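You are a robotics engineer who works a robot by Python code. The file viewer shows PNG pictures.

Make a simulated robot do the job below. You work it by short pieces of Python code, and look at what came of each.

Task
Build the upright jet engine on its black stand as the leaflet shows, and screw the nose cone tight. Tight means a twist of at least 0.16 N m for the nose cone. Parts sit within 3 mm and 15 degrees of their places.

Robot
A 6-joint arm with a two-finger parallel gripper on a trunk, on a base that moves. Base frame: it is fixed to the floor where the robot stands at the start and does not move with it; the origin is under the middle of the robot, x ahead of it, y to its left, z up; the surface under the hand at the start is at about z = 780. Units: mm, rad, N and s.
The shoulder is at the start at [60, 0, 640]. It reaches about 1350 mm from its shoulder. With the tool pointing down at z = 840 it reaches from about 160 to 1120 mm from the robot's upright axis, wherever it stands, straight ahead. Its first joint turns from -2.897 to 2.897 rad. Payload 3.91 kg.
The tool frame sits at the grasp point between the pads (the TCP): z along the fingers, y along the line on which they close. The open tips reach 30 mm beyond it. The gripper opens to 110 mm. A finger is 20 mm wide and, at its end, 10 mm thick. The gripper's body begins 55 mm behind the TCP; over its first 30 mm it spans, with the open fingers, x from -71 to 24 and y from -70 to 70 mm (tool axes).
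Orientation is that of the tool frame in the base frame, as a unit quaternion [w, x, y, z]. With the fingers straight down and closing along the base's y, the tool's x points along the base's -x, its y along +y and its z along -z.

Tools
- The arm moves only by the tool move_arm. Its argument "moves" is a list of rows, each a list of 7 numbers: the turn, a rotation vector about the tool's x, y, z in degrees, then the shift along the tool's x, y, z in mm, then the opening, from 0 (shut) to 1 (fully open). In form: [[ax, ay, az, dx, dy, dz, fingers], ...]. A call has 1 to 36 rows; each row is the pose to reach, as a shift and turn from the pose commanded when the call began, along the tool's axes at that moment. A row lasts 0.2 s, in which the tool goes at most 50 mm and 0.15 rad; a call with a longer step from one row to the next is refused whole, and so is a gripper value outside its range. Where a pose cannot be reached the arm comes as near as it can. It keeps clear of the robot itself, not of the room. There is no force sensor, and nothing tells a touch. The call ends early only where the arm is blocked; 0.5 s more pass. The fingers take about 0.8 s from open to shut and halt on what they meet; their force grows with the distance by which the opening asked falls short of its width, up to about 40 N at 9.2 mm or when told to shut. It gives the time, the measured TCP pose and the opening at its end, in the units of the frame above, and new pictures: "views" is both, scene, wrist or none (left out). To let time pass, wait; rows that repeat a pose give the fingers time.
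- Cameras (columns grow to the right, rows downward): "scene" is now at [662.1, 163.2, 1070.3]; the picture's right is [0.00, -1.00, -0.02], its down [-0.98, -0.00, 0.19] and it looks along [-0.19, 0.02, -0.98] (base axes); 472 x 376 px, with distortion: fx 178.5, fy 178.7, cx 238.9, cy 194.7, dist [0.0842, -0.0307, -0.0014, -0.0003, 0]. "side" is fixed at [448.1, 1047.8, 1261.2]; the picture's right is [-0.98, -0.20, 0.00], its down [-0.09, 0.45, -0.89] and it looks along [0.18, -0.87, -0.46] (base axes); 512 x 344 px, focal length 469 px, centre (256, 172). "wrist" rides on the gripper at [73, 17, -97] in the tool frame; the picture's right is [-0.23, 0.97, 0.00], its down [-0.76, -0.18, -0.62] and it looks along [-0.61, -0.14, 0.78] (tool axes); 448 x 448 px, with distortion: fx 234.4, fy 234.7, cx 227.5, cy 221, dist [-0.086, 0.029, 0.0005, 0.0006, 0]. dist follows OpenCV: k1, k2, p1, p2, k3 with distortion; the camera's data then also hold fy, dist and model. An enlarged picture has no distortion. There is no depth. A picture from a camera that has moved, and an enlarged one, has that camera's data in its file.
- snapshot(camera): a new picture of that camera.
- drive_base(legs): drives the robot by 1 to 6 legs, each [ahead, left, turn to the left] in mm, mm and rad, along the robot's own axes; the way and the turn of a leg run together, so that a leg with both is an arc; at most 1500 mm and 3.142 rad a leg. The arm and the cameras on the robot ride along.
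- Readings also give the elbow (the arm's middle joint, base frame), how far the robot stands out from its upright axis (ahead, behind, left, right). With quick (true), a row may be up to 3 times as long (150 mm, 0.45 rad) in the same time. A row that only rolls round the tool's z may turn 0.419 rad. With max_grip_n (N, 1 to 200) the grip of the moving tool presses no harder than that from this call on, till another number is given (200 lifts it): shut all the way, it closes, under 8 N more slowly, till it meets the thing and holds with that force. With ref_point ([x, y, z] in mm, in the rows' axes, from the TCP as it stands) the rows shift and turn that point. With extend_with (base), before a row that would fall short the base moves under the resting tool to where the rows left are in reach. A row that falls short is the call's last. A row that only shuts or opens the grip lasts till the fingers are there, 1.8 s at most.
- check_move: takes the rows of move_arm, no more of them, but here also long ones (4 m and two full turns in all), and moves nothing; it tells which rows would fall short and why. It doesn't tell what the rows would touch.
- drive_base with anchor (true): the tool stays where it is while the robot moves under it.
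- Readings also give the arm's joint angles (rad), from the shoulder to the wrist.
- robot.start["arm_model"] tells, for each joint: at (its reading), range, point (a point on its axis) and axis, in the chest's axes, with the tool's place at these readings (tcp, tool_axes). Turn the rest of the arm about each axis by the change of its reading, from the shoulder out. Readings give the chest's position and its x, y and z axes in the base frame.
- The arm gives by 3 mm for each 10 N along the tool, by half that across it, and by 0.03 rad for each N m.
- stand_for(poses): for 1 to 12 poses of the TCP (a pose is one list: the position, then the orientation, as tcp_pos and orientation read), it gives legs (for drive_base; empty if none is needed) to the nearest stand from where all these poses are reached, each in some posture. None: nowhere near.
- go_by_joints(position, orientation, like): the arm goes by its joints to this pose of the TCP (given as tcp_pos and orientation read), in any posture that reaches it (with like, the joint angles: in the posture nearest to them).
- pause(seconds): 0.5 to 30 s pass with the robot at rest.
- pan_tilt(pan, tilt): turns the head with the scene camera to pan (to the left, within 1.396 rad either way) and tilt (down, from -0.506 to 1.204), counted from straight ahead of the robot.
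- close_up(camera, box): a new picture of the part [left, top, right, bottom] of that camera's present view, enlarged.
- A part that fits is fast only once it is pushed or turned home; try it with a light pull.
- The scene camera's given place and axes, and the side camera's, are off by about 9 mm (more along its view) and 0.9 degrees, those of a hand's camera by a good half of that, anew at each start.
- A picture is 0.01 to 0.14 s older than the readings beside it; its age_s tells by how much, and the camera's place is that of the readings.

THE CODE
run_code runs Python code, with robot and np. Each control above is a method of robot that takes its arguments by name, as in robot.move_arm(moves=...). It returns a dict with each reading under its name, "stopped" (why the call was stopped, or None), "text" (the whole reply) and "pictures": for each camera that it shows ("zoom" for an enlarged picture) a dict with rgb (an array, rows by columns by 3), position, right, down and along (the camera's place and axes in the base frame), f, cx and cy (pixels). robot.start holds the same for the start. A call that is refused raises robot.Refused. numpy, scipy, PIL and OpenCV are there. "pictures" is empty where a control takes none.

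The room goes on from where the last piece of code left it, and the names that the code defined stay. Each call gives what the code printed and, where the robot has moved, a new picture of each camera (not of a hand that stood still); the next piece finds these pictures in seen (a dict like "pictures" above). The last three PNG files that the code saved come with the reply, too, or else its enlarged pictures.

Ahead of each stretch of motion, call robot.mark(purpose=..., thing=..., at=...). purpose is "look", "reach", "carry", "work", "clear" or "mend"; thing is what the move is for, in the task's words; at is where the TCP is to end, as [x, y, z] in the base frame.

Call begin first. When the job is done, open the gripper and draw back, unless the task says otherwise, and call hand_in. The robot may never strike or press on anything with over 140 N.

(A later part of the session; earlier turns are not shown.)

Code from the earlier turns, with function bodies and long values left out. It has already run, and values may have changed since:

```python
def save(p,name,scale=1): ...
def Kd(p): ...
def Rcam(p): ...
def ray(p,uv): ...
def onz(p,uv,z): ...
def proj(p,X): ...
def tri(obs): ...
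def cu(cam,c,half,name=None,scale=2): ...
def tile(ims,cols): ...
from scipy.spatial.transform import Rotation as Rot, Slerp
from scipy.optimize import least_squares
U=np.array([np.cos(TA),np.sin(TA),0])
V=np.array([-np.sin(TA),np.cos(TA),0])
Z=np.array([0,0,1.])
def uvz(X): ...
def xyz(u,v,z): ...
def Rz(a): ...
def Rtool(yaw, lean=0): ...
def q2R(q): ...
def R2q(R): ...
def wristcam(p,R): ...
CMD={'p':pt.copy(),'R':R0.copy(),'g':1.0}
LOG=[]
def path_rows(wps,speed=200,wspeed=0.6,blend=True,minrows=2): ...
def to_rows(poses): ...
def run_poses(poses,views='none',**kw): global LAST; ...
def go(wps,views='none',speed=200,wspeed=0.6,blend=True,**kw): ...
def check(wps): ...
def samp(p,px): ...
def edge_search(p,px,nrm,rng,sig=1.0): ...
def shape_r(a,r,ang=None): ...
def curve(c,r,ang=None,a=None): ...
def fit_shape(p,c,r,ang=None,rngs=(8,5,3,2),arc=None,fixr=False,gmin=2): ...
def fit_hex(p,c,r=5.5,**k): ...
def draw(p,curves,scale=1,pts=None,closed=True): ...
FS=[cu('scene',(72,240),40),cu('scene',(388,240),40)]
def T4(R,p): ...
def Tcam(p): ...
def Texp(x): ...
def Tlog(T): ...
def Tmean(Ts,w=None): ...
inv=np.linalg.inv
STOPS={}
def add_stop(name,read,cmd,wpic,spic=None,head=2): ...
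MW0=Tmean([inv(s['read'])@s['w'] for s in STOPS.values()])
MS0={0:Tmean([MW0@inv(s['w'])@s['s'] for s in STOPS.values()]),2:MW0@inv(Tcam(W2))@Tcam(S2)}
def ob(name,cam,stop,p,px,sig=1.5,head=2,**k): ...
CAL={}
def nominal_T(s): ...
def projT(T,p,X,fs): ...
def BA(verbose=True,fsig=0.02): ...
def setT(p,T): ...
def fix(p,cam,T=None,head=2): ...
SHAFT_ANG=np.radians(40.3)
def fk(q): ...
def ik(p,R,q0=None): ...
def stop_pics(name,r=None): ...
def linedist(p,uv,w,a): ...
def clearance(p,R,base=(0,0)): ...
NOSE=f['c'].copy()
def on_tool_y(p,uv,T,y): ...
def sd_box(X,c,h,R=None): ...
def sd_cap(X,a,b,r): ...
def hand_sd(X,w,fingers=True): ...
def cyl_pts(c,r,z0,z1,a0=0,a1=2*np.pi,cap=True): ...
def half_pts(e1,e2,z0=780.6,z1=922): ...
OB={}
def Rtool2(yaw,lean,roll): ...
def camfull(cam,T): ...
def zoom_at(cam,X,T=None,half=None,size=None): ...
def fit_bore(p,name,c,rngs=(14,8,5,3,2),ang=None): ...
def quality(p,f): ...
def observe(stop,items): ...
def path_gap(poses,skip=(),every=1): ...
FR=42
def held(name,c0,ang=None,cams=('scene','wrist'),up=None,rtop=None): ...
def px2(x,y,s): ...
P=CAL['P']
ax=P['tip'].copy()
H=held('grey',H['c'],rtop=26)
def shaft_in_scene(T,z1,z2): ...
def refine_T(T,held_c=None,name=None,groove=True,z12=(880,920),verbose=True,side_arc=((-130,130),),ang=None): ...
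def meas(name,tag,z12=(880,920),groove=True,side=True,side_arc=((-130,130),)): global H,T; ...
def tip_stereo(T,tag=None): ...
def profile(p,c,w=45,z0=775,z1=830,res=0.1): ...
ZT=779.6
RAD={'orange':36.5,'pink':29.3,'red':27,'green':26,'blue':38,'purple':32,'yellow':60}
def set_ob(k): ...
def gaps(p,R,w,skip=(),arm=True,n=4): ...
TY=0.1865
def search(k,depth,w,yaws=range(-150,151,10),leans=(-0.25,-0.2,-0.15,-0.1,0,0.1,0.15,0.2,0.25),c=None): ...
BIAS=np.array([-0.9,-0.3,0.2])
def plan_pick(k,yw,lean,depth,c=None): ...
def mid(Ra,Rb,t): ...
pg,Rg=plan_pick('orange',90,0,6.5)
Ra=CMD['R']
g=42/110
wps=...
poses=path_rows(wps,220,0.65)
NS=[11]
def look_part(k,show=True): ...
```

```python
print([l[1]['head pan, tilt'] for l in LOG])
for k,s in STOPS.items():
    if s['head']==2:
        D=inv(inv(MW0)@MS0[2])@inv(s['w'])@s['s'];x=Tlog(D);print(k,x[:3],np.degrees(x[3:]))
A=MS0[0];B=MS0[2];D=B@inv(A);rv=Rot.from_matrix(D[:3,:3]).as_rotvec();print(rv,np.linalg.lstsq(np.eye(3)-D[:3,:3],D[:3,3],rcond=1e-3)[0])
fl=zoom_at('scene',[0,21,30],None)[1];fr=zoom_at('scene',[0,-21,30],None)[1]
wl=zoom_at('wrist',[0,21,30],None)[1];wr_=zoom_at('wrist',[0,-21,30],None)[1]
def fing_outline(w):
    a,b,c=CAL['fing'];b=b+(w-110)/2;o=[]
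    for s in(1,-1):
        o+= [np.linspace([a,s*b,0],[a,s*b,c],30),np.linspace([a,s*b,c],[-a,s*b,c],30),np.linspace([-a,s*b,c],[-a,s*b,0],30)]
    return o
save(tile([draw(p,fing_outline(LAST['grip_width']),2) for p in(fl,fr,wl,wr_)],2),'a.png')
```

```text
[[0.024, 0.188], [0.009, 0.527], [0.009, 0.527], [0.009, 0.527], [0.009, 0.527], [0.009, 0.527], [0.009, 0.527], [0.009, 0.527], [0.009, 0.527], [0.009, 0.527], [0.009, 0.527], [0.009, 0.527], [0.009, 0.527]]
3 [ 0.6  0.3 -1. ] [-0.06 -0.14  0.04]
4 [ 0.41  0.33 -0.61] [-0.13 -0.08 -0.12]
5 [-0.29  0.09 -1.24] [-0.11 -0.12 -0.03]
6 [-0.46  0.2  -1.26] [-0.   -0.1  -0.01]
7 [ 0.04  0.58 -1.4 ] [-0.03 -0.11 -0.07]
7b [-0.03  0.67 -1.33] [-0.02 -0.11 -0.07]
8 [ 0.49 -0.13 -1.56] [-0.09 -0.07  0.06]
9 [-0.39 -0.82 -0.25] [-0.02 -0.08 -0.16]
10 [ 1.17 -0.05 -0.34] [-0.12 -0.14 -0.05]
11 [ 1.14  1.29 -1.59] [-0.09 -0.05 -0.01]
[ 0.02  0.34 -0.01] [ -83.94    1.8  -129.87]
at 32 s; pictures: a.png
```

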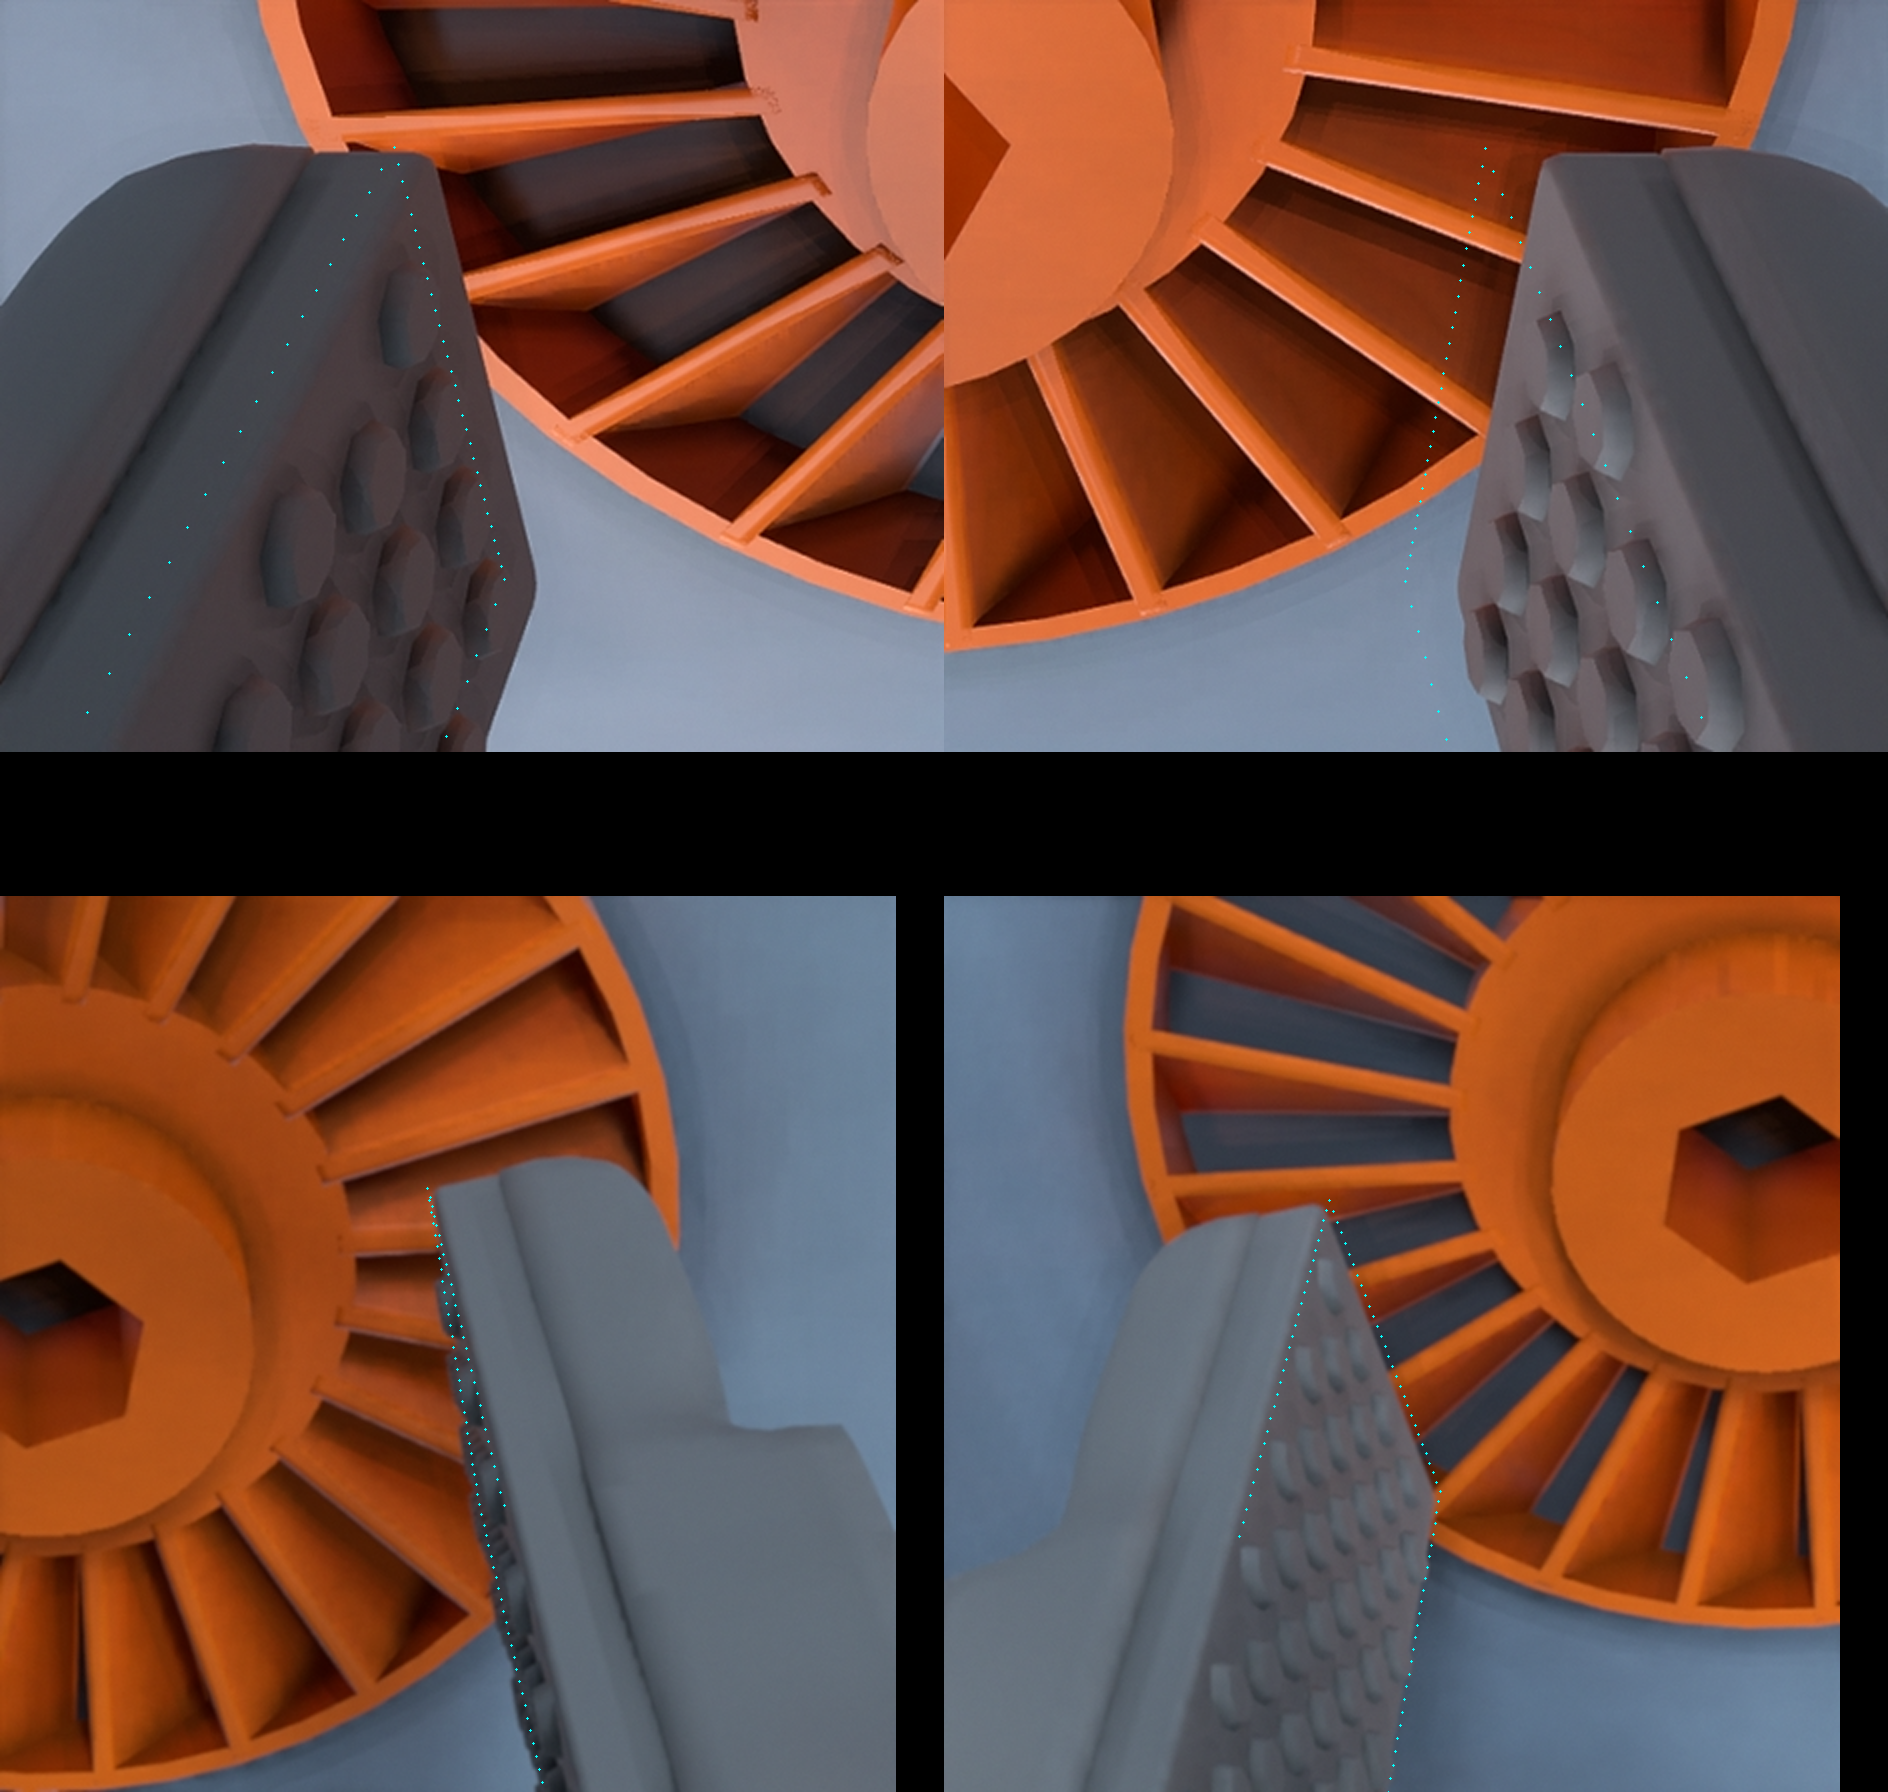

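```python
SC_BASE=CAL['scene'][2].copy();PIV=np.array([-84.4,0,-131.]);PAN=[0.0]
def set_pan(a):
    R=Rot.from_rotvec([a,0,0]).as_matrix();CAL['scene'][2]=T4(R,PIV-R@PIV)@SC_BASE;PAN[0]=a
def stereo_pan(TT,ps,pxs,c):
    def res(x):
        set_pan(x[3]);return np.r_[projT(TT@CAL['scene'][2],ps[0],x[:3],1)[0]-pxs[0],projT(TT@CAL['wrist'],ps[1],x[:3],1)[0]-pxs[1]]
    s=least_squares(res,np.r_[c,PAN[0]],x_scale=[1,1,1,.005]);set_pan(s.x[3])
    return s.x[:3],[fix(ps[0],'scene',TT),ps[1]]
def bore_stereo(k,TT,c,ang=None,size=16,rn0=(22,14,8,5,3,2)):
    ps=[zoom_at(cam,c,TT,size=size)[1] for cam in('scene','wrist')]
    for rn in(rn0,(4,3,2)):
        fs=[fit_bore(p,k,c,rn,ang) for p in ps];c,ps=stereo_pan(TT,ps,[f['px'] for f in fs],c)
    fs=[fit_bore(p,k,c,(3,2),ang) for p in ps]
    ql=[round(float(quality(p,f)),2) for p,f in zip(ps,fs)]
    a=None if fs[0]['ang'] is None else float(np.angle(np.mean([np.exp(6j*f['ang']) for f in fs]))/6%(np.pi/3))
    print(k,'q',ql,'r',[round(float(f['r']),2) for f in fs],'ang',None if a is None else [round(float(np.degrees(f['ang'])),1) for f in fs],'pan %.4f'%PAN[0])
    return c,a,ql,ps,fs,[draw(p,[curve(f['c'],f['r'],f['ang'])]) for p,f in zip(ps,fs)]
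def look_part(k,show=True):
    tag=str(NS[0]);NS[0]+=1
    T,S,W=stop_pics(tag);c,a,ql,ps,fs,ims=bore_stereo(k,T,P[k].copy())
    ct=(inv(T)@np.r_[c,1])[:3];print('  seen - model',c-P[k],'in tool',ct)
    if show: save(tile(ims,2),'a.png')
    return T,c,a,min(ql)
def held(name,c0,ang=None,up=None,rtop=None):
    up=CMD['R'].T@Z if up is None else up
    ex=np.array([-1.,0,0]);ex-=up*(ex@up);ex/=np.linalg.norm(ex);G=T4(np.c_[ex,np.cross(up,ex),up],[0,0,0]);TG=inv(G)
    c,a,ql,ps,fs,ims=bore_stereo(name,TG,TG[:3,:3]@c0,ang,size=rtop or 16);ct=G[:3,:3]@c;print('  in tool',ct)
    return dict(c=ct,G=G[:3,:3],ang=a,fs=fs,ps=ps,cg=c,ims=ims,q=min(ql))
def grasp(k,T,c,depth,wopen,force=25,thing=None,xoff=0):
    """from the hover straight down, by what the hand cameras saw"""
    global H
    R=CMD['R'];want=np.array([xoff,0,30.])+R.T@Z*depth     # where the bore's top is to be in the tool frame
    ct=(inv(T)@np.r_[c,1])[:3];pg=CMD['p']+R@(ct-want)
    robot.mark(purpose='reach',thing=thing or k,at=pg.tolist())
    poses=path_rows([(pg,R,wopen/110)],60)
    r=run_poses(poses+[(pg,R,0.0)],max_grip_n=force)
    H=held(k,want);save(tile(H['ims'],2),'a.png')
    return pg
T,c,ang,ql=look_part('orange')
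pg=grasp('orange',T,c,6.3,34,thing='orange turbine wheel')
```

```text
orange q [1.0, 1.0] r [5.23, 5.24] ang [48.1, 47.7] pan -0.0084
  seen - model [-0.41  0.54 -0.11] in tool [-0.68 -0.72 40.26]
t 34.6 tcp [820.9, 219.3, 819.7] err [-1.02 -1.03  1.5 ] rot [0.06 0.25 0.03] grip 20.1 q [-0.279, 0.372, 0.0, 1.555, 0.0, 1.215, -1.475] stopped None
orange q [1.0, 1.0] r [5.22, 5.25] ang [59.9, 0.0] pan -0.0089
  in tool [-0.95 -0.06 24.16]
at 35 s; pictures: scene, wrist, side, a.png
```

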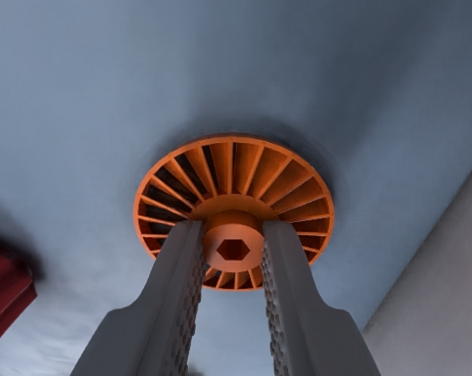

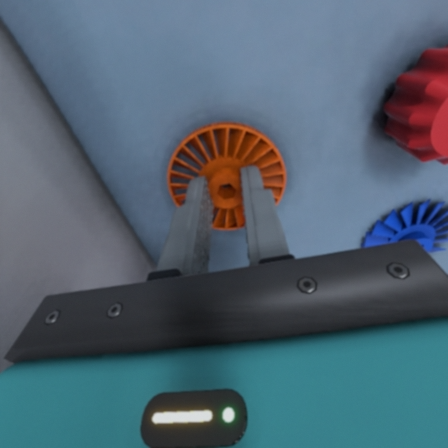

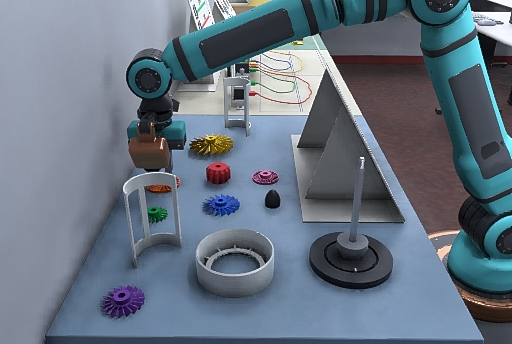

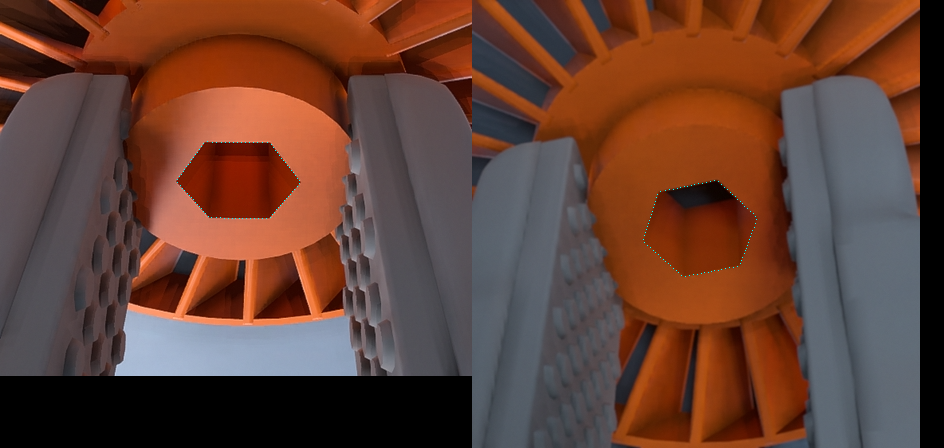

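```python
ESTAND=np.array([-1.1,-0.9,0.5])
HT={'orange':14,'pink':14,'green':14,'blue':14,'purple':14,'red':34,'yellow':32}
def hex_R(near_yaw):
    """tool orientation (same lean as now) that lines the held hexagon up with the shaft, nearest to near_yaw"""
    ex=CMD['R']@H['G'][:,0];yaw=np.arctan2(ex[1],ex[0])
    if H['ang'] is None: return Rz(near_yaw-yaw)@CMD['R']
    y=SHAFT_ANG-H['ang'];y+=np.round((near_yaw-y)/(np.pi/3))*np.pi/3
    return Rz(y-yaw)@CMD['R']
def part_gap(poses,k,skip=()):
    pts=np.vstack([cyl_pts([0,0],RAD[k],-HT[k],-HT[k]+1),cyl_pts([0,0],RAD[k] if k=='red' else 12,-HT[k],0)])@H['G'].T+H['c']
    from scipy.spatial import cKDTree
    out={}
    for n,X in OB.items():
        if n in skip: continue
        tr=cKDTree(X);out[n]=min((round(float(tr.query(pts@R.T+p)[0].min()),1),i) for i,(p,R,g) in enumerate(poses))
    return sorted(out.items(),key=lambda t:t[1])[:4]
def plan_carry(k,via,near_yaw,gap=11,w=24):
    Ra=CMD['R'];Rp=hex_R(near_yaw);ph=ax+Z*(gap+HT[k])-Rp@H['c']-ESTAND
    wps=[(CMD['p']+Z*35,Ra,0,110)]+[(p,mid(Ra,Rp,t),0) for p,t in via]+[(ph+Z*30,Rp,0,130),(ph,Rp,0,55)]
    poses=path_rows(wps,220,0.65)
    OB.pop(k,None)
    print(len(poses),path_gap([(p,R,w/110) for p,R,g in poses]),part_gap(poses,k))
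    return poses,ph
poses,ph=plan_carry('orange',[(xyz(740,120,975),0.25),(xyz(580,280,1052),0.9)],np.radians(40))
```

```text
20 [('wall/body', (12.9, 0)), ('wall/wrist', (17.0, 0)), ('shaft/finger', (19.3, 19)), ('wall/head', (44.9, 0)), ('wall/finger', (50.9, 0))] [('shaft', (11.0, 19)), ('wall', (46.4, 0)), ('red', (51.2, 2)), ('green', (58.7, 0))]
at 35 s; pictures: none, as the robot has not moved
```

```python
def groove_obs(T,cam):
    raw,p=zoom_at(cam,P['stand'],T,size=50)
    if raw is None: return None
    # only the arc on this camera's side, which nothing hides
    d=p['position']-ax;a=np.degrees(np.arctan2(d[1],d[0]))
    f=fit_shape(p,P['stand'],44.55,rngs=(9,5,3,2),gmin=0.8,arc=[(a-100,a+100)],fixr=True)
    return p,f
def rim_side(T,k):
    """the held part as seen by the side camera"""
    cw=(T@np.r_[H['c'],1])[:3]
    dz,r_={'orange':(-8,36.4),'pink':(-8,29.25),'red':(0,19.95)}.get(k,(0,11.97))
    zs=zoom_at('side',cw-Z*12)[1]
    f=fit_shape(zs,cw+Z*dz,r_,rngs=(10,6,4,2),fixr=True,gmin=1.5)
    return zs,f,dz
def meas(k,z12=(885,925),side=True,groove=True):
    global T,H
    tag=str(NS[0]);NS[0]+=1
    T0,S,W=stop_pics(tag);H=held(k,H['c'],ang=H['ang'],rtop=22 if k=='red' else 16)
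    cons=[];ims=[];info=[]
    if groove:
        for cam in('scene','wrist'):
            g=groove_obs(T0,cam)
            if g is None: continue
            p,f=g;ql=quality(p,f)*1.2;info.append((cam,round(float(ql),2)));ims.append(draw(p,[curve(f['c'],f['r'])]))
            if ql>0.4: cons.append(('pt',cam,p,f['px'],P['stand'],1.5))
    if z12:
        o,s,oo,im=shaft_in_scene(T0,*z12);info.append(('shaft',np.round(oo,2)));ims.append(im)
        X=ax*[1,1,0]+Z*np.mean(z12)
        if abs(oo[0]-oo[1])<0.4: cons.append(('sh',(inv(T0)@np.r_[X+s*o,1])[:3],s))
    if side:
        zs,f,dz=rim_side(T0,k);ql=quality(zs,f);info.append(('side',round(float(ql),2)));ims.append(draw(zs,[curve(f['c'],f['r'])]))
        if ql>0.3: cons.append(('held',zs,f['px'],H['c']+H['G'][:,2]*dz))
    def res(x):
        Tt=T0@Texp(x);r=[x/np.r_[[.6]*3,[np.radians(.12)]*3]]
        for c in cons:
            if c[0]=='pt': r.append((projT(Tt@(CAL['wrist'] if c[1]=='wrist' else CAL['scene'][2]),c[2],c[4],1)[0]-c[3])/c[5])
            elif c[0]=='sh': r.append([((Tt@np.r_[c[1],1])[:3]-ax)@c[2]/0.08])
            else: r.append((projT(CAL['side'],c[1],(Tt@np.r_[c[3],1])[:3],1)[0]-c[2])/0.6)
        return np.concatenate(r)
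    s=least_squares(res,np.zeros(6),x_scale=[1,1,1,.002,.002,.002]);T=T0@Texp(s.x)
    off=(T@np.r_[H['c'],1])[:3]-ax;da=0
    if H['ang'] is not None:
        ex=T[:3,:3]@H['G'][:,0];da=(np.arctan2(ex[1],ex[0])+H['ang']-SHAFT_ANG+np.pi/6)%(np.pi/3)-np.pi/6
    print('  ',info,'cost %.1f'%(2*s.cost),'true-cmd',T[:3,3]-CMD['p'],np.degrees(Rot.from_matrix(T[:3,:3]@CMD['R'].T).as_rotvec()))
    print('   bore top - tip',off,'hex error %.1f deg'%np.degrees(da))
    save(tile(ims+H['ims'],3),'a.png')
    return off,da
robot.mark(purpose='carry',thing='orange turbine wheel',at=(ph-Z*95).tolist())
r=run_poses(poses)
off,da=meas('orange')
```

```text
t 39.2 tcp [417.2, 406.8, 1019.8] err [-1.22 -0.03 -0.47] rot [-0.15  0.07  0.17] grip 20.0 q [-0.852, -0.094, 0.0, 1.763, -0.003, 1.473, 0.147] stopped None
orange q [1.0, 1.0] r [5.26, 5.28] ang [59.8, 59.6] pan -0.0023
  in tool [-1.2  -0.09 24.43]
   [('scene', 0.94), ('wrist', 0.97), ('shaft', array([2.74, 2.74])), ('side', 0.47)] cost 197.9 true-cmd [-1.26  3.22  2.19] [-0.57  0.06  0.13]
   bore top - tip [ 0.02  4.02 26.41] hex error -0.1 deg
at 39 s; pictures: scene, wrist, side, a.png
```

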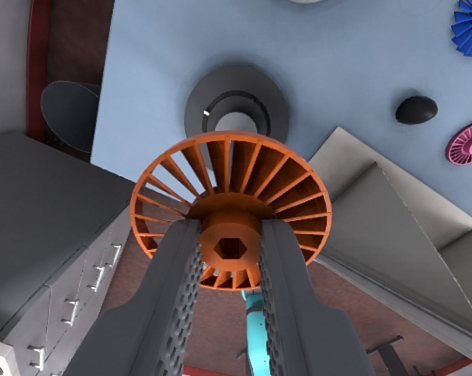

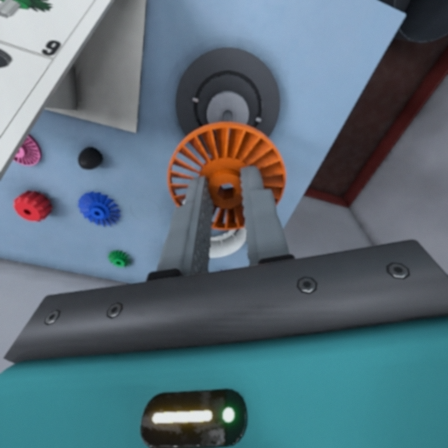

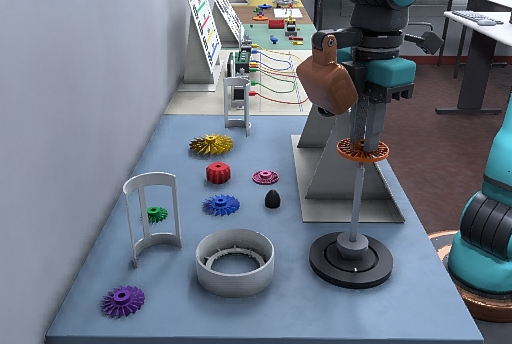

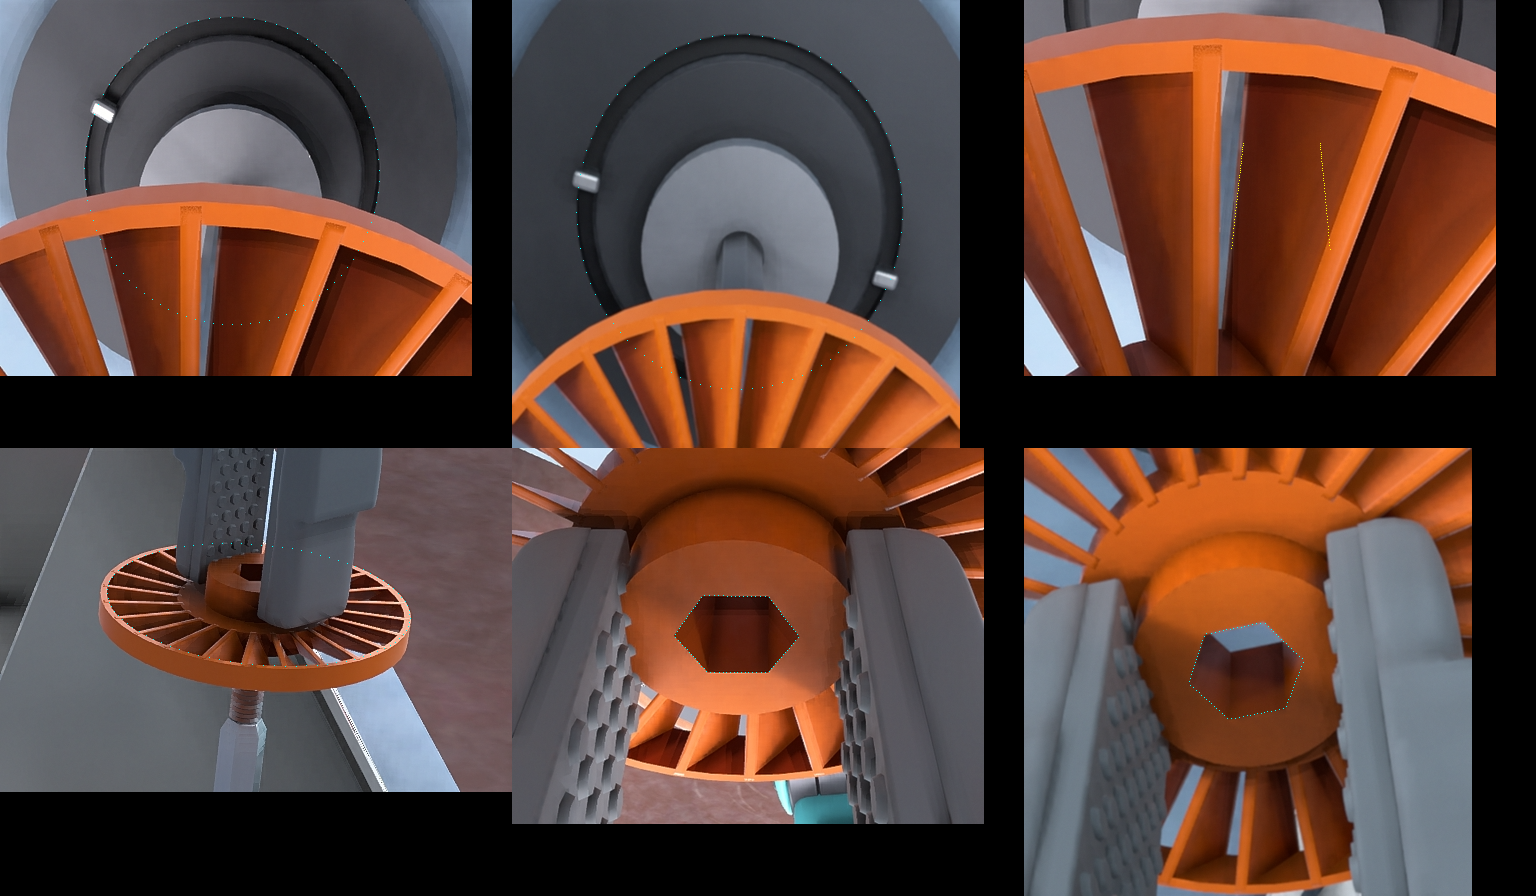

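```python
def seg_box(o,X,lo,hi):
    d=X-o;d=np.where(abs(d)<1e-9,1e-9,d);t1=(lo-o)/d;t2=(hi-o)/d
    tn=np.minimum(t1,t2).max(1);tf=np.maximum(t1,t2).min(1);return (tn<tf)&(tf>0)&(tn<1)
def hand_hides(o,X,w,m=0.8):
    """o, X in the tool frame"""
    A=np.array;h=np.zeros(len(X),bool)
    for s in(1,-1):
        S=A([1,s,1]);h|=seg_box(o*S,X*S,A([-10.3-m,w/2-m,-55]),A([10.3+m,w/2+10+m,30+m]))|seg_box(o*S,X*S,A([-11-m,w/2,-55]),A([11+m,w/2+19,9]))
    return h|seg_box(o,X,A([-24,-70,-105]),A([24.5,70,-55]))
def pj(p,X):
    c=(X-p['position'])@np.array([p['right'],p['down'],p['along']]).T
    return np.c_[p['cx']+p['f']*c[:,0]/c[:,2],p['cy']+p['f']*c[:,1]/c[:,2]]
def fit_edges(views,model,x0,prior,rngs=(10,6,4,3,2),gmin=1.5,extra=None):
    """views: list of functions x -> picture; model(x,i) -> (points, tangents); visibility is up to the model (fixed per round)"""
    x=np.array(x0,float);prior=np.array(prior,float)
    for rng in rngs:
        E=[]
        for i,v in enumerate(views):
            p=v(x);X,Tn,vis=model(x,i,p);px=pj(p,X);d=pj(p,X+Tn*0.02)-px;d/=np.linalg.norm(d,axis=1,keepdims=True)+1e-12
            n=np.c_[d[:,1],-d[:,0]];Hh,Ww=p['rgb'].shape[:2];vis=vis&(px[:,0]>3)&(px[:,1]>3)&(px[:,0]<Ww-4)&(px[:,1]<Hh-4)
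            idx=np.where(vis)[0]
            if not len(idx): E.append((idx,np.zeros((0,2)),np.zeros((0,2))));continue
            e,g=edge_search(p,px[idx],n[idx],rng);ok=g>gmin;E.append((idx[ok],e[ok],n[idx][ok]))
        def parts(x): 
            out=[]
            for i,v in enumerate(views):
                p=v(x);out.append(((pj(p,model(x,i,None)[0][E[i][0]])-E[i][1])*E[i][2]).sum(1))
            return out
        fs=0.4+0.15*rng
        def res(x):
            r=np.concatenate(parts(x));r=np.sign(r)*fs*np.sqrt(np.log1p((r/fs)**2))
            return np.r_[r/1.5,(x-x0)/prior] if extra is None else np.r_[r/1.5,(x-x0)/prior,extra(x)]
        x=least_squares(res,x,x_scale=prior,method='lm').x
    pr=parts(x);info=[(int((abs(r)<1).sum()),len(r)) for r in pr]
    ims=[]
    for i,v in enumerate(views):
        p=v(x);X,Tn,vis=model(x,i,p);ims.append(draw(p,[X[vis]] if vis.any() else [],1.5))
    return x,info,ims
def ring3(r,z,ang=None,n=120):
    a=np.linspace(0,2*np.pi,n,endpoint=False)+0.013;X=curve([0,0,z],r,ang,a);D=curve([0,0,z],r,ang,a+1e-4)-X
    return X,D/np.linalg.norm(D,axis=1,keepdims=True)
def part_curves(k,ang,dr=0):
    L=[ring3(6.12 if k=='red' else 5.24,0,ang),ring3(19.96 if k=='red' else 11.97,0)]
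    if k=='orange': L+=[ring3(36.4+dr,-8,n=200),ring3(34.45+dr,-8,n=200)]
    if k=='pink': L+=[ring3(29.3+dr,-8,n=200),ring3(27.35+dr,-8,n=200)]
    if k=='blue': L+=[ring3(19+dr,-8)]
    if k=='purple': L+=[ring3(16+dr,-8)]
    return np.vstack([l[0] for l in L]),np.vstack([l[1] for l in L])
def hub_hides(o,X,r=12.4,h=8):
    """o, X in the part's frame"""
    hid=np.zeros(len(X),bool)
    for z in np.linspace(-h+0.3,0,9):
        t=(z-X[:,2])/(o[2]-X[:,2]);Y=X+(o-X)*t[:,None];hid|=(t>1e-4)&(np.hypot(Y[:,0],Y[:,1])<r)
    return hid
def held_full(k,size=None,side_T=None):
    """refits H (centre, axis, hex angle) and the head's play"""
    global H
    size=size or {'orange':38,'pink':31,'red':22,'blue':21,'purple':18}.get(k,15);w=LAST['grip_width']+2
    raws=[zoom_at(cam,H['c']+H['G'][:,2]*-4,None,size=size)[0] for cam in('scene','wrist')]
    raws+= [zoom_at(cam,H['c'],None,size=14)[0] for cam in('scene','wrist')] if size>20 else []
    for r_ in raws: samp(r_,np.zeros((1,2)))
    G0=H['G'].copy();c0=H['c'].copy();a0=H['ang'];pan0=PAN[0]
    def pose(x): return G0@Rot.from_rotvec([x[3],x[4],0]).as_matrix(),c0+x[:3]
    def mk(i):
        def v(x):
            if i%2==0: set_pan(pan0+x[6]);return fix(raws[i],'scene',None)
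            return fix(raws[i],'wrist',None)
        return v
    def model(x,i,p):
        G,c=pose(x);X,Tn=part_curves(k,a0,x[7]);Rr=Rz(x[5]);Xp=X@Rr.T;Xt=Xp@G.T+c;vis=None
        if p is not None: vis=~hand_hides(p['position'],Xt,w)&~hub_hides((p['position']-c)@G,Xp)
        return Xt,Tn@Rr.T@G.T,vis
    x,info,ims=fit_edges([mk(i) for i in range(len(raws))],model,np.zeros(8),[2,2,2,.1,.1,.1,.01,.3],rngs=(14,9,6,4,2.5))
    set_pan(pan0+x[6]);G,c=pose(x);H.update(G=G,c=c,ang=None if a0 is None else a0+x[5],ims=ims)
    print(k,'fit',info,'c',c,'axis in tool',np.degrees(G[:2,2]),'axis in world (deg)',np.degrees((CMD['R']@G[:,2])[:2]),'ang',None if a0 is None else round(np.degrees(H['ang']),1),'pan %.4f dr %.2f'%(PAN[0],x[7]))
held_full('orange');save(tile(H['ims'],2),'a.png')
```

```text
orange fit [(385, 484), (309, 423), (220, 244), (205, 211)] c [-1.2  -0.1  24.45] axis in tool [ 0.3 -0. ] axis in world (deg) [-0.23 -0.19] ang 59.8 pan -0.0022 dr 1.05
at 39 s; pictures: a.png
```

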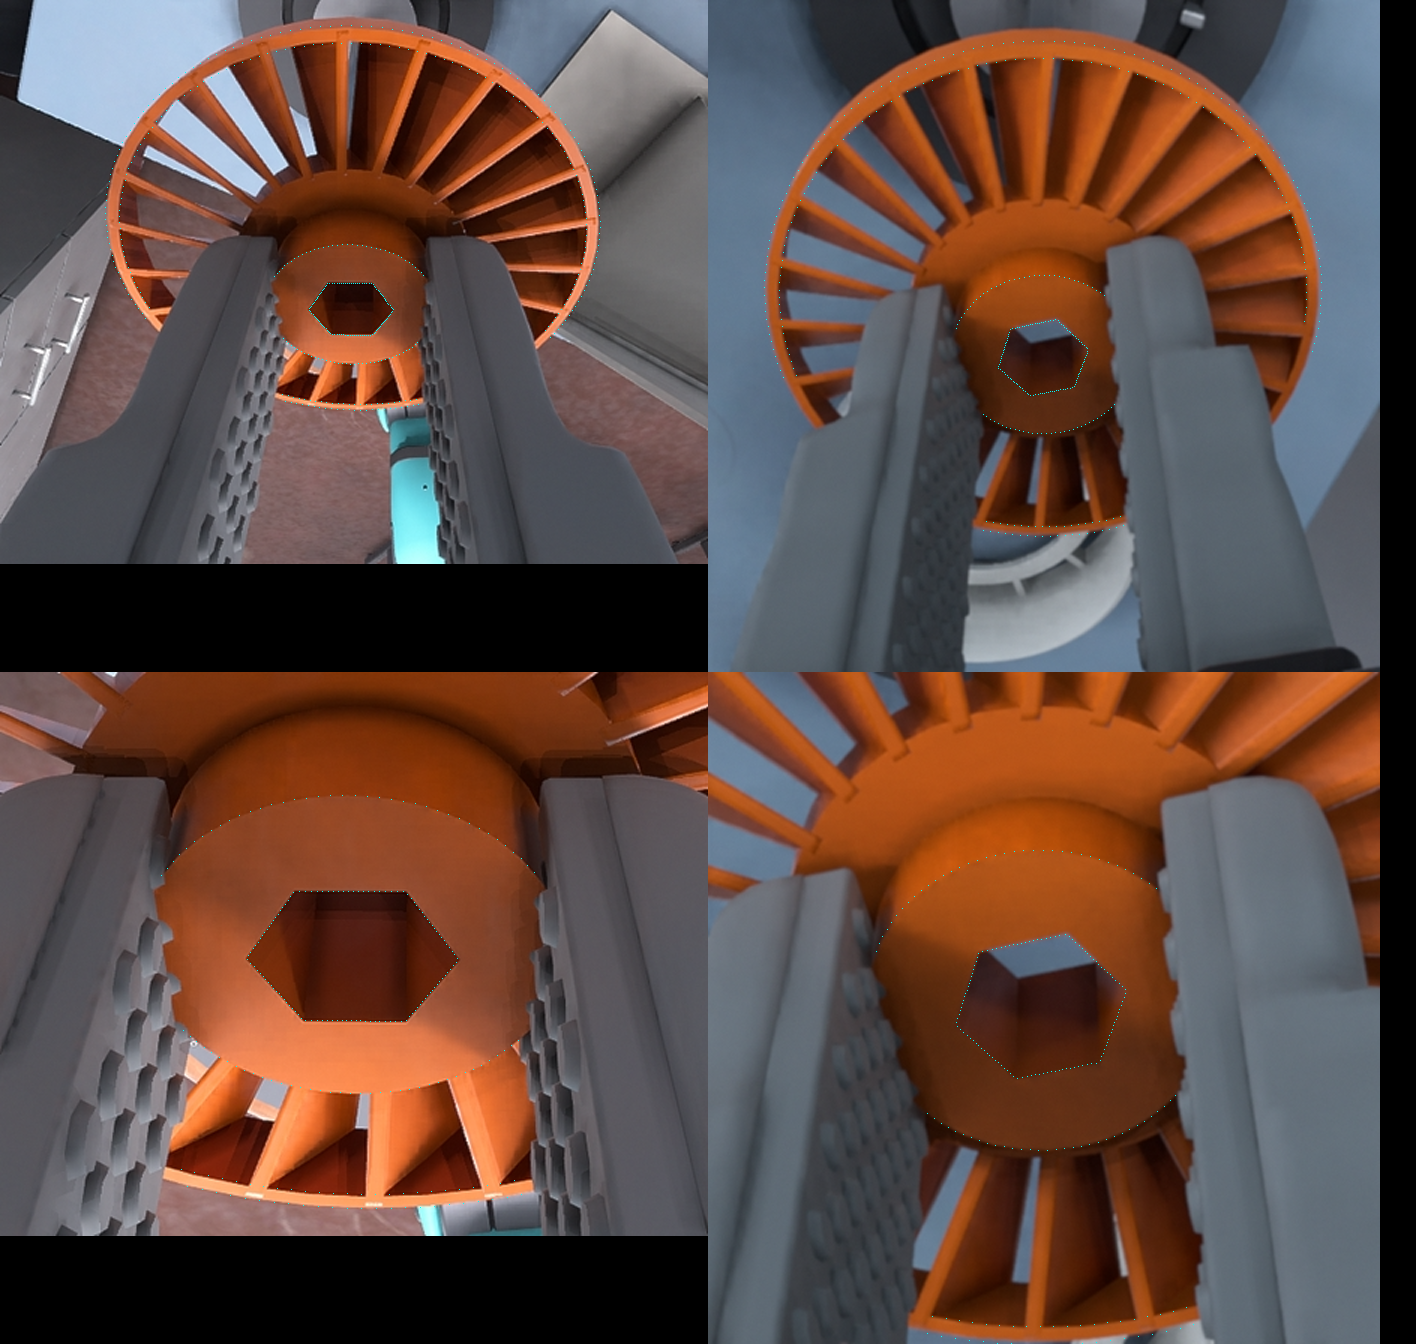

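```python
HEAD=np.array([PAN[0],0.0])
def set_head(a,b):
    R=Rot.from_rotvec([a,b,0]).as_matrix();CAL['scene'][2]=T4(R,PIV-R@PIV)@SC_BASE;PAN[0]=a;HEAD[:]=a,b
def set_pan(a): set_head(a,HEAD[1])
def finger_edges(w,an,dy=0,far=True):
    """outline of the finger ends that the scene camera sees against the background"""
    Xs=[];Ts=[];b=CAL['fing'][1]+(w-110)/2+dy
    for s in(1,-1):
        Xs.append(np.linspace([-an,s*(b+0.7),30.05],[-an,s*(b+2.4),30.05],20));Ts.append(np.tile([0,1.,0],(20,1)))
        if far: Xs.append(np.linspace([-8,s*b,30.05],[7,s*b,30.05],20));Ts.append(np.tile([1.,0,0],(20,1)))
    return np.vstack(Xs),np.vstack(Ts)
keep=HEAD.copy();set_head(0,0)
for p_ in FS+[fl,fr]: samp(p_,np.zeros((1,2)))
def mfun(x,i,p): X,Tn=finger_edges(110,9.4+x[0],x[1]);return X,Tn,np.ones(len(X),bool)
x,info,ims=fit_edges([lambda x:fix(FS[0],'scene',None),lambda x:fix(FS[1],'scene',None)],mfun,np.zeros(2),[1,1],gmin=1);print(x,info);AN=9.4+x[0];DY=x[1]
def head_cal(far=True,verbose=True,raws=None,w=None):
    w=LAST['grip_width'] if w is None else w
    raws=raws or [zoom_at('scene',[-6,s*(w/2+2),30],None)[0] for s in(1,-1)]
    for r_ in raws: samp(r_,np.zeros((1,2)))
    h0=HEAD.copy()
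    def mk(i):
        def v(x): set_head(*(h0+x[:2]));return fix(raws[i],'scene',None)
        return v
    def m(x,i,p):
        X,Tn=finger_edges(w,AN,DY+x[2],far);return X,Tn,(X[:,1]*(1-2*i)>0)
    x,info,ims=fit_edges([mk(0),mk(1)],m,np.zeros(3),[.01 if far else 1e-5,.01,0.5],rngs=(30,15,8,4,2) if far else (12,8,4,2),gmin=1)
    set_head(*(h0+x[:2]))
    if verbose: print('head pan %.4f tilt %.4f'%tuple(HEAD),'dy %.2f'%x[2],info)
    return ims
set_head(-0.008,0);head_cal(raws=[fl,fr],w=42.1)
set_head(*keep);ims2=head_cal(far=False)
RIM={'orange':37.45,'pink':29.3,'blue':19,'purple':16}
def part_curves(k,ang,dr=0):
    L=[ring3(6.12 if k=='red' else 5.24,0,ang),ring3(19.96 if k=='red' else 11.97,0)]
    if k in('orange','pink'): L+=[ring3(RIM[k]+dr,-8,n=200),ring3(RIM[k]-1.95+dr,-8,n=200)]
    elif k in RIM: L+=[ring3(RIM[k]+dr,-8)]
    return np.vstack([l[0] for l in L]),np.vstack([l[1] for l in L])
RAD['orange']=37.5
STACK=[(25,823.7)]   # (radius, top z) of what stands on the shaft
def disc_hides(o,X,c,r,zs):
    hid=np.zeros(len(X),bool)
    for z in zs:
        t=(z-X[:,2])/(o[2]-X[:,2]);Y=X+(o-X)*t[:,None];hid|=(t>1e-3)&(t<1)&(np.hypot(Y[:,0]-c[0],Y[:,1]-c[1])<r)
    return hid
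def meas(k,full=True,show=True):
    global T,H
    tag=str(NS[0]);NS[0]+=1
    T0,S,W=stop_pics(tag);head_cal(far=False,verbose=False)
    H0=dict(H);H=held(k,H['c'],ang=H['ang'],up=H['G'][:,2],rtop=22 if k=='red' else 16)
    if full: held_full(k)
    w=LAST['grip_width']+2;cw=(T0@np.r_[H['c'],1])[:3]
    raws=[zoom_at(cam,P['stand'],T0,size=50)[0] for cam in('scene','wrist')]+[zoom_at('side',cw-Z*12)[0]]
    for r_ in raws: samp(r_,np.zeros((1,2)))
    Xg,Tg=ring3(44.55,0,n=240);Xg=Xg+P['stand'];Xp,Tp=part_curves(k,H['ang'])
    def model(x,i,p):
        Tt=T0@Texp(x);vis=None
        if i<2:
            if p is not None:
                o=p['position'];Ti=inv(Tt);vis=~hand_hides((Ti@np.r_[o,1])[:3],Xg@Ti[:3,:3].T+Ti[:3,3],w)&~disc_hides(o,Xg,cw,RAD[k]+1,cw[2]-np.array([HT[k],6 if k!='yellow' else 12]))
                for r_,z_ in STACK: vis&=~disc_hides(o,Xg,ax,r_+1,[z_,z_-6])
                vis&=(abs((Xg-ax)@np.array([np.cos(0.18),np.sin(0.18),0]))>5)
            return Xg,Tg,vis
        Xt=Xp@H['G'].T+H['c']
        if p is not None:
            o=(inv(Tt)@np.r_[p['position'],1])[:3];vis=~hand_hides(o,Xt,w)&~hub_hides((o-H['c'])@H['G'],Xp)
        return Xt@Tt[:3,:3].T+Tt[:3,3],Tp@H['G'].T@Tt[:3,:3].T,vis
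    views=[lambda x:fix(raws[0],'scene',T0@Texp(x)),lambda x:fix(raws[1],'wrist',T0@Texp(x)),lambda x:fix(raws[2],'side')]
    x,info,ims=fit_edges(views,model,np.zeros(6),[.8,.8,.8,.002,.002,.002],rngs=(6,4,3,2),gmin=0.8)
    T=T0@Texp(x);off=(T@np.r_[H['c'],1])[:3]-ax;da=0
    if H['ang'] is not None:
        ex=T[:3,:3]@H['G'][:,0];da=(np.arctan2(ex[1],ex[0])+H['ang']-SHAFT_ANG+np.pi/6)%(np.pi/3)-np.pi/6
    print('  ',info,'head',HEAD*1000,'true-cmd',T[:3,3]-CMD['p'],np.degrees(Rot.from_matrix(T[:3,:3]@CMD['R'].T).as_rotvec()),'vs readings',T[:3,3]-T0[:3,3])
    print('   bore top - tip',off,'hex error %.1f deg'%np.degrees(da),'tilt',np.degrees((T[:3,:3]@H['G'][:,2])[:2]))
    if show: save(tile(ims+H['ims'][:1],2),'a.png')
    return off,da
off,da=meas('orange')
```

```text
[ 0.15 -0.04] [(40, 40), (39, 40)]
head pan -0.0084 tilt 0.0043 dy 0.52 [(39, 40), (20, 23)]
head pan -0.0022 tilt 0.0011 dy 0.00 [(20, 20), (20, 20)]
orange q [1.0, 1.0] r [5.27, 5.26] ang [59.9, 59.7] pan -0.0025
  in tool [-1.11 -0.07 24.28]
orange fit [(379, 478), (309, 420), (218, 243), (202, 213)] c [-1.1  -0.08 24.29] axis in tool [ 0.27 -0.02] axis in world (deg) [-0.19 -0.19] ang 59.8 pan -0.0024 dr -0.01
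   [(30, 67), (139, 139), (362, 373)] head [-2.37  1.1 ] true-cmd [-0.28 -0.74  0.35] [-0.2  -0.01  0.12] vs readings [ 0.94 -0.18  0.34]
   bore top - tip [ 0.95  0.16 24.72] hex error -0.1 deg tilt [-0.2   0.01]
at 39 s; pictures: a.png
```

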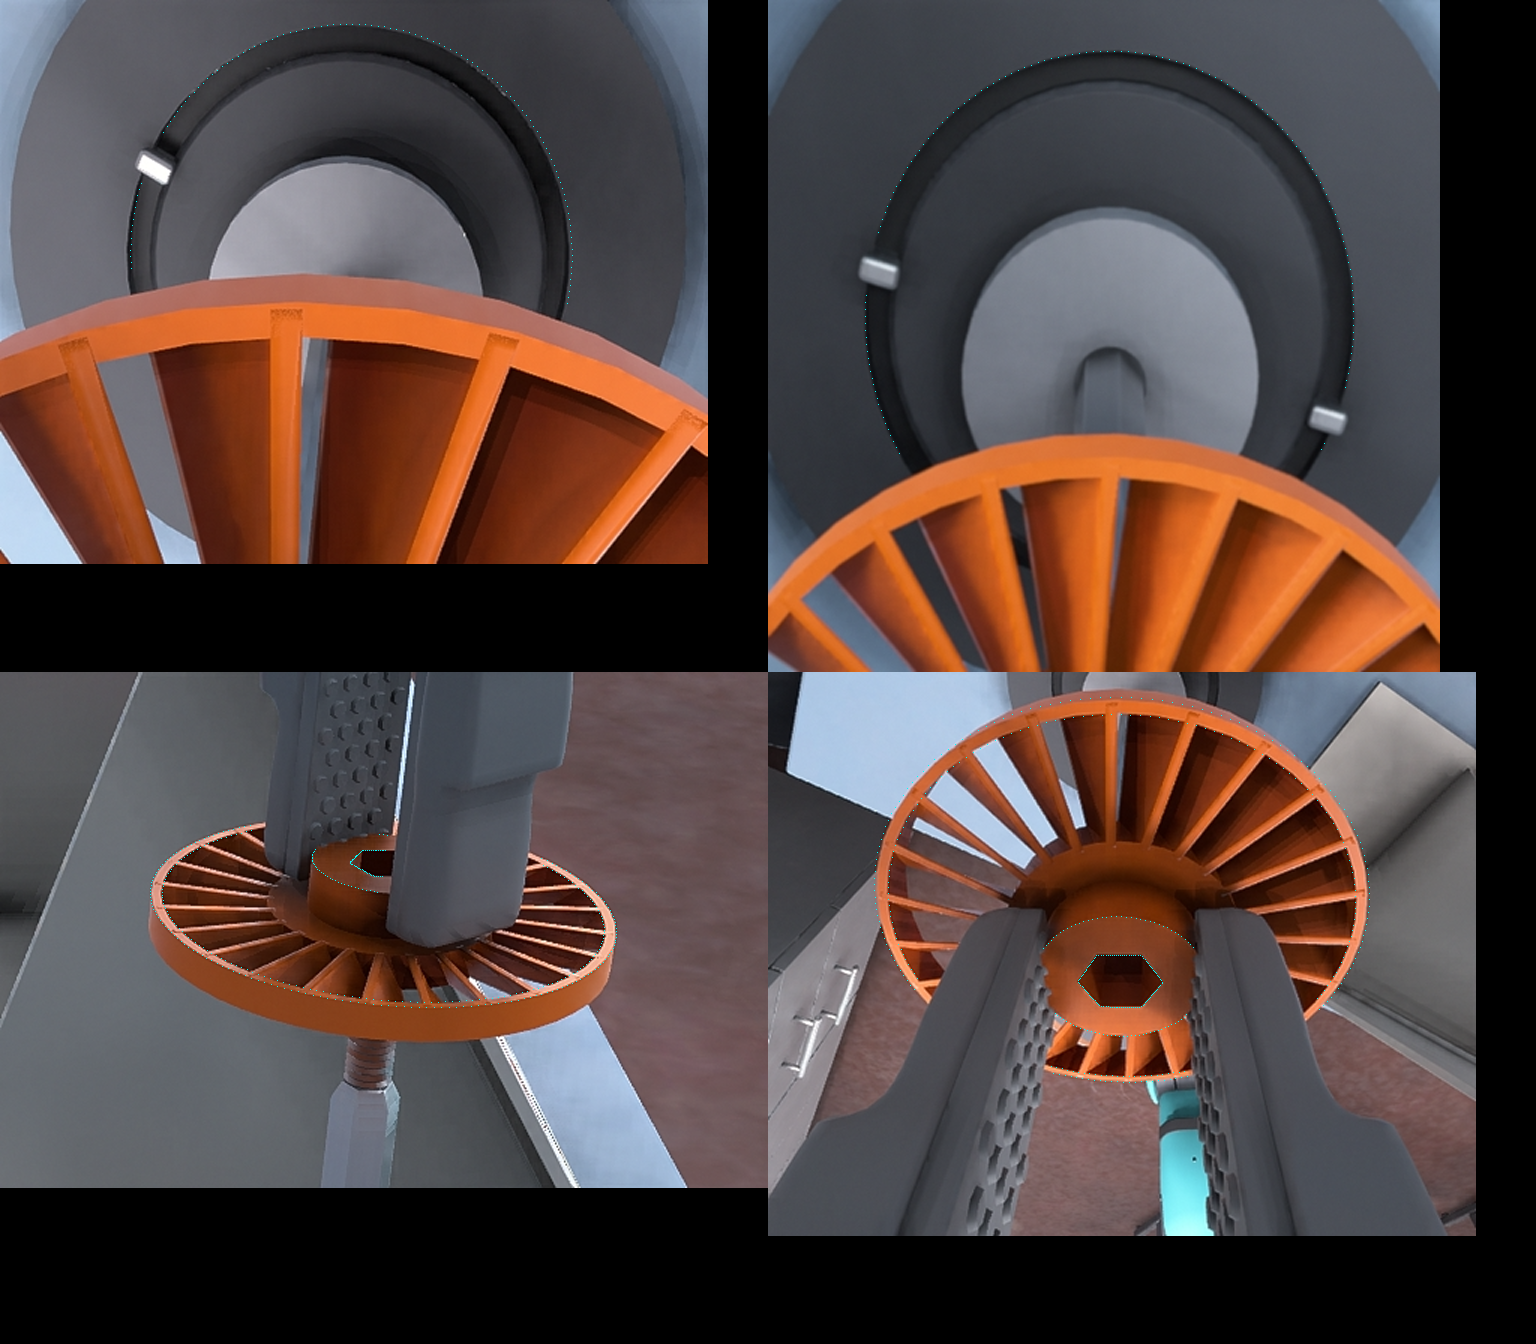

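```python
def step_down(off,da,ztop,gain=0.8,first=4,speed=40):
    """take out the offset within the first mm of descent, then straight down until the bore's top is ztop above the tip"""
    c=-gain*off*[1,1,0];R=Rz(-da)@CMD['R'] if abs(da)>0.012 else CMD['R']
    p1=CMD['p']+c+(CMD['R']-R)@H['c'];dz=off[2]-ztop
    return go([(p1-Z*min(first,dz/2),R,0,max(6,first*6)),(p1-Z*dz,R,0,speed)])
def tip_in_bore():
    """direct view of the shaft's tip in the bore"""
    Ti=inv(T);t=(Ti@np.r_[ax,1])[:3]
    ps=[zoom_at(cam,H['c'],None)[1] for cam in('scene','wrist')]
    Xc=ring3(3,0)[0]@H['G'].T+t
    save(tile([draw(p,[Xc[::3]],2) for p in ps],2),'b.png')
r=step_down(off,da,0.5)
off,da=meas('orange');tip_in_bore()
```

```text
t 40.8 tcp [417.2, 406.2, 996.1] err [-0.47 -0.51  0.05] rot [-0.15  0.07  0.17] grip 20.0 q [-0.852, -0.094, 0.0, 1.808, -0.003, 1.428, 0.147] stopped None
orange q [1.0, 0.98] r [5.27, 5.25] ang [59.7, 59.8] pan -0.0024
  in tool [-1.11 -0.08 24.27]
orange fit [(386, 481), (302, 418), (219, 243), (197, 212)] c [-1.11 -0.08 24.29] axis in tool [ 0.25 -0.01] axis in world (deg) [-0.18 -0.17] ang 59.8 pan -0.0024 dr -0.01
   [(30, 86), (133, 133), (366, 379)] head [-2.36  1.1 ] true-cmd [-0.03 -1.66 -0.8 ] [-0.26  0.02  0.1 ] vs readings [ 0.7  -1.03 -0.43]
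   bore top - tip [ 0.43 -0.9  -0.66] hex error -0.1 deg tilt [-0.16  0.09]
at 41 s; pictures: scene, wrist, side, a.png, b.png
```

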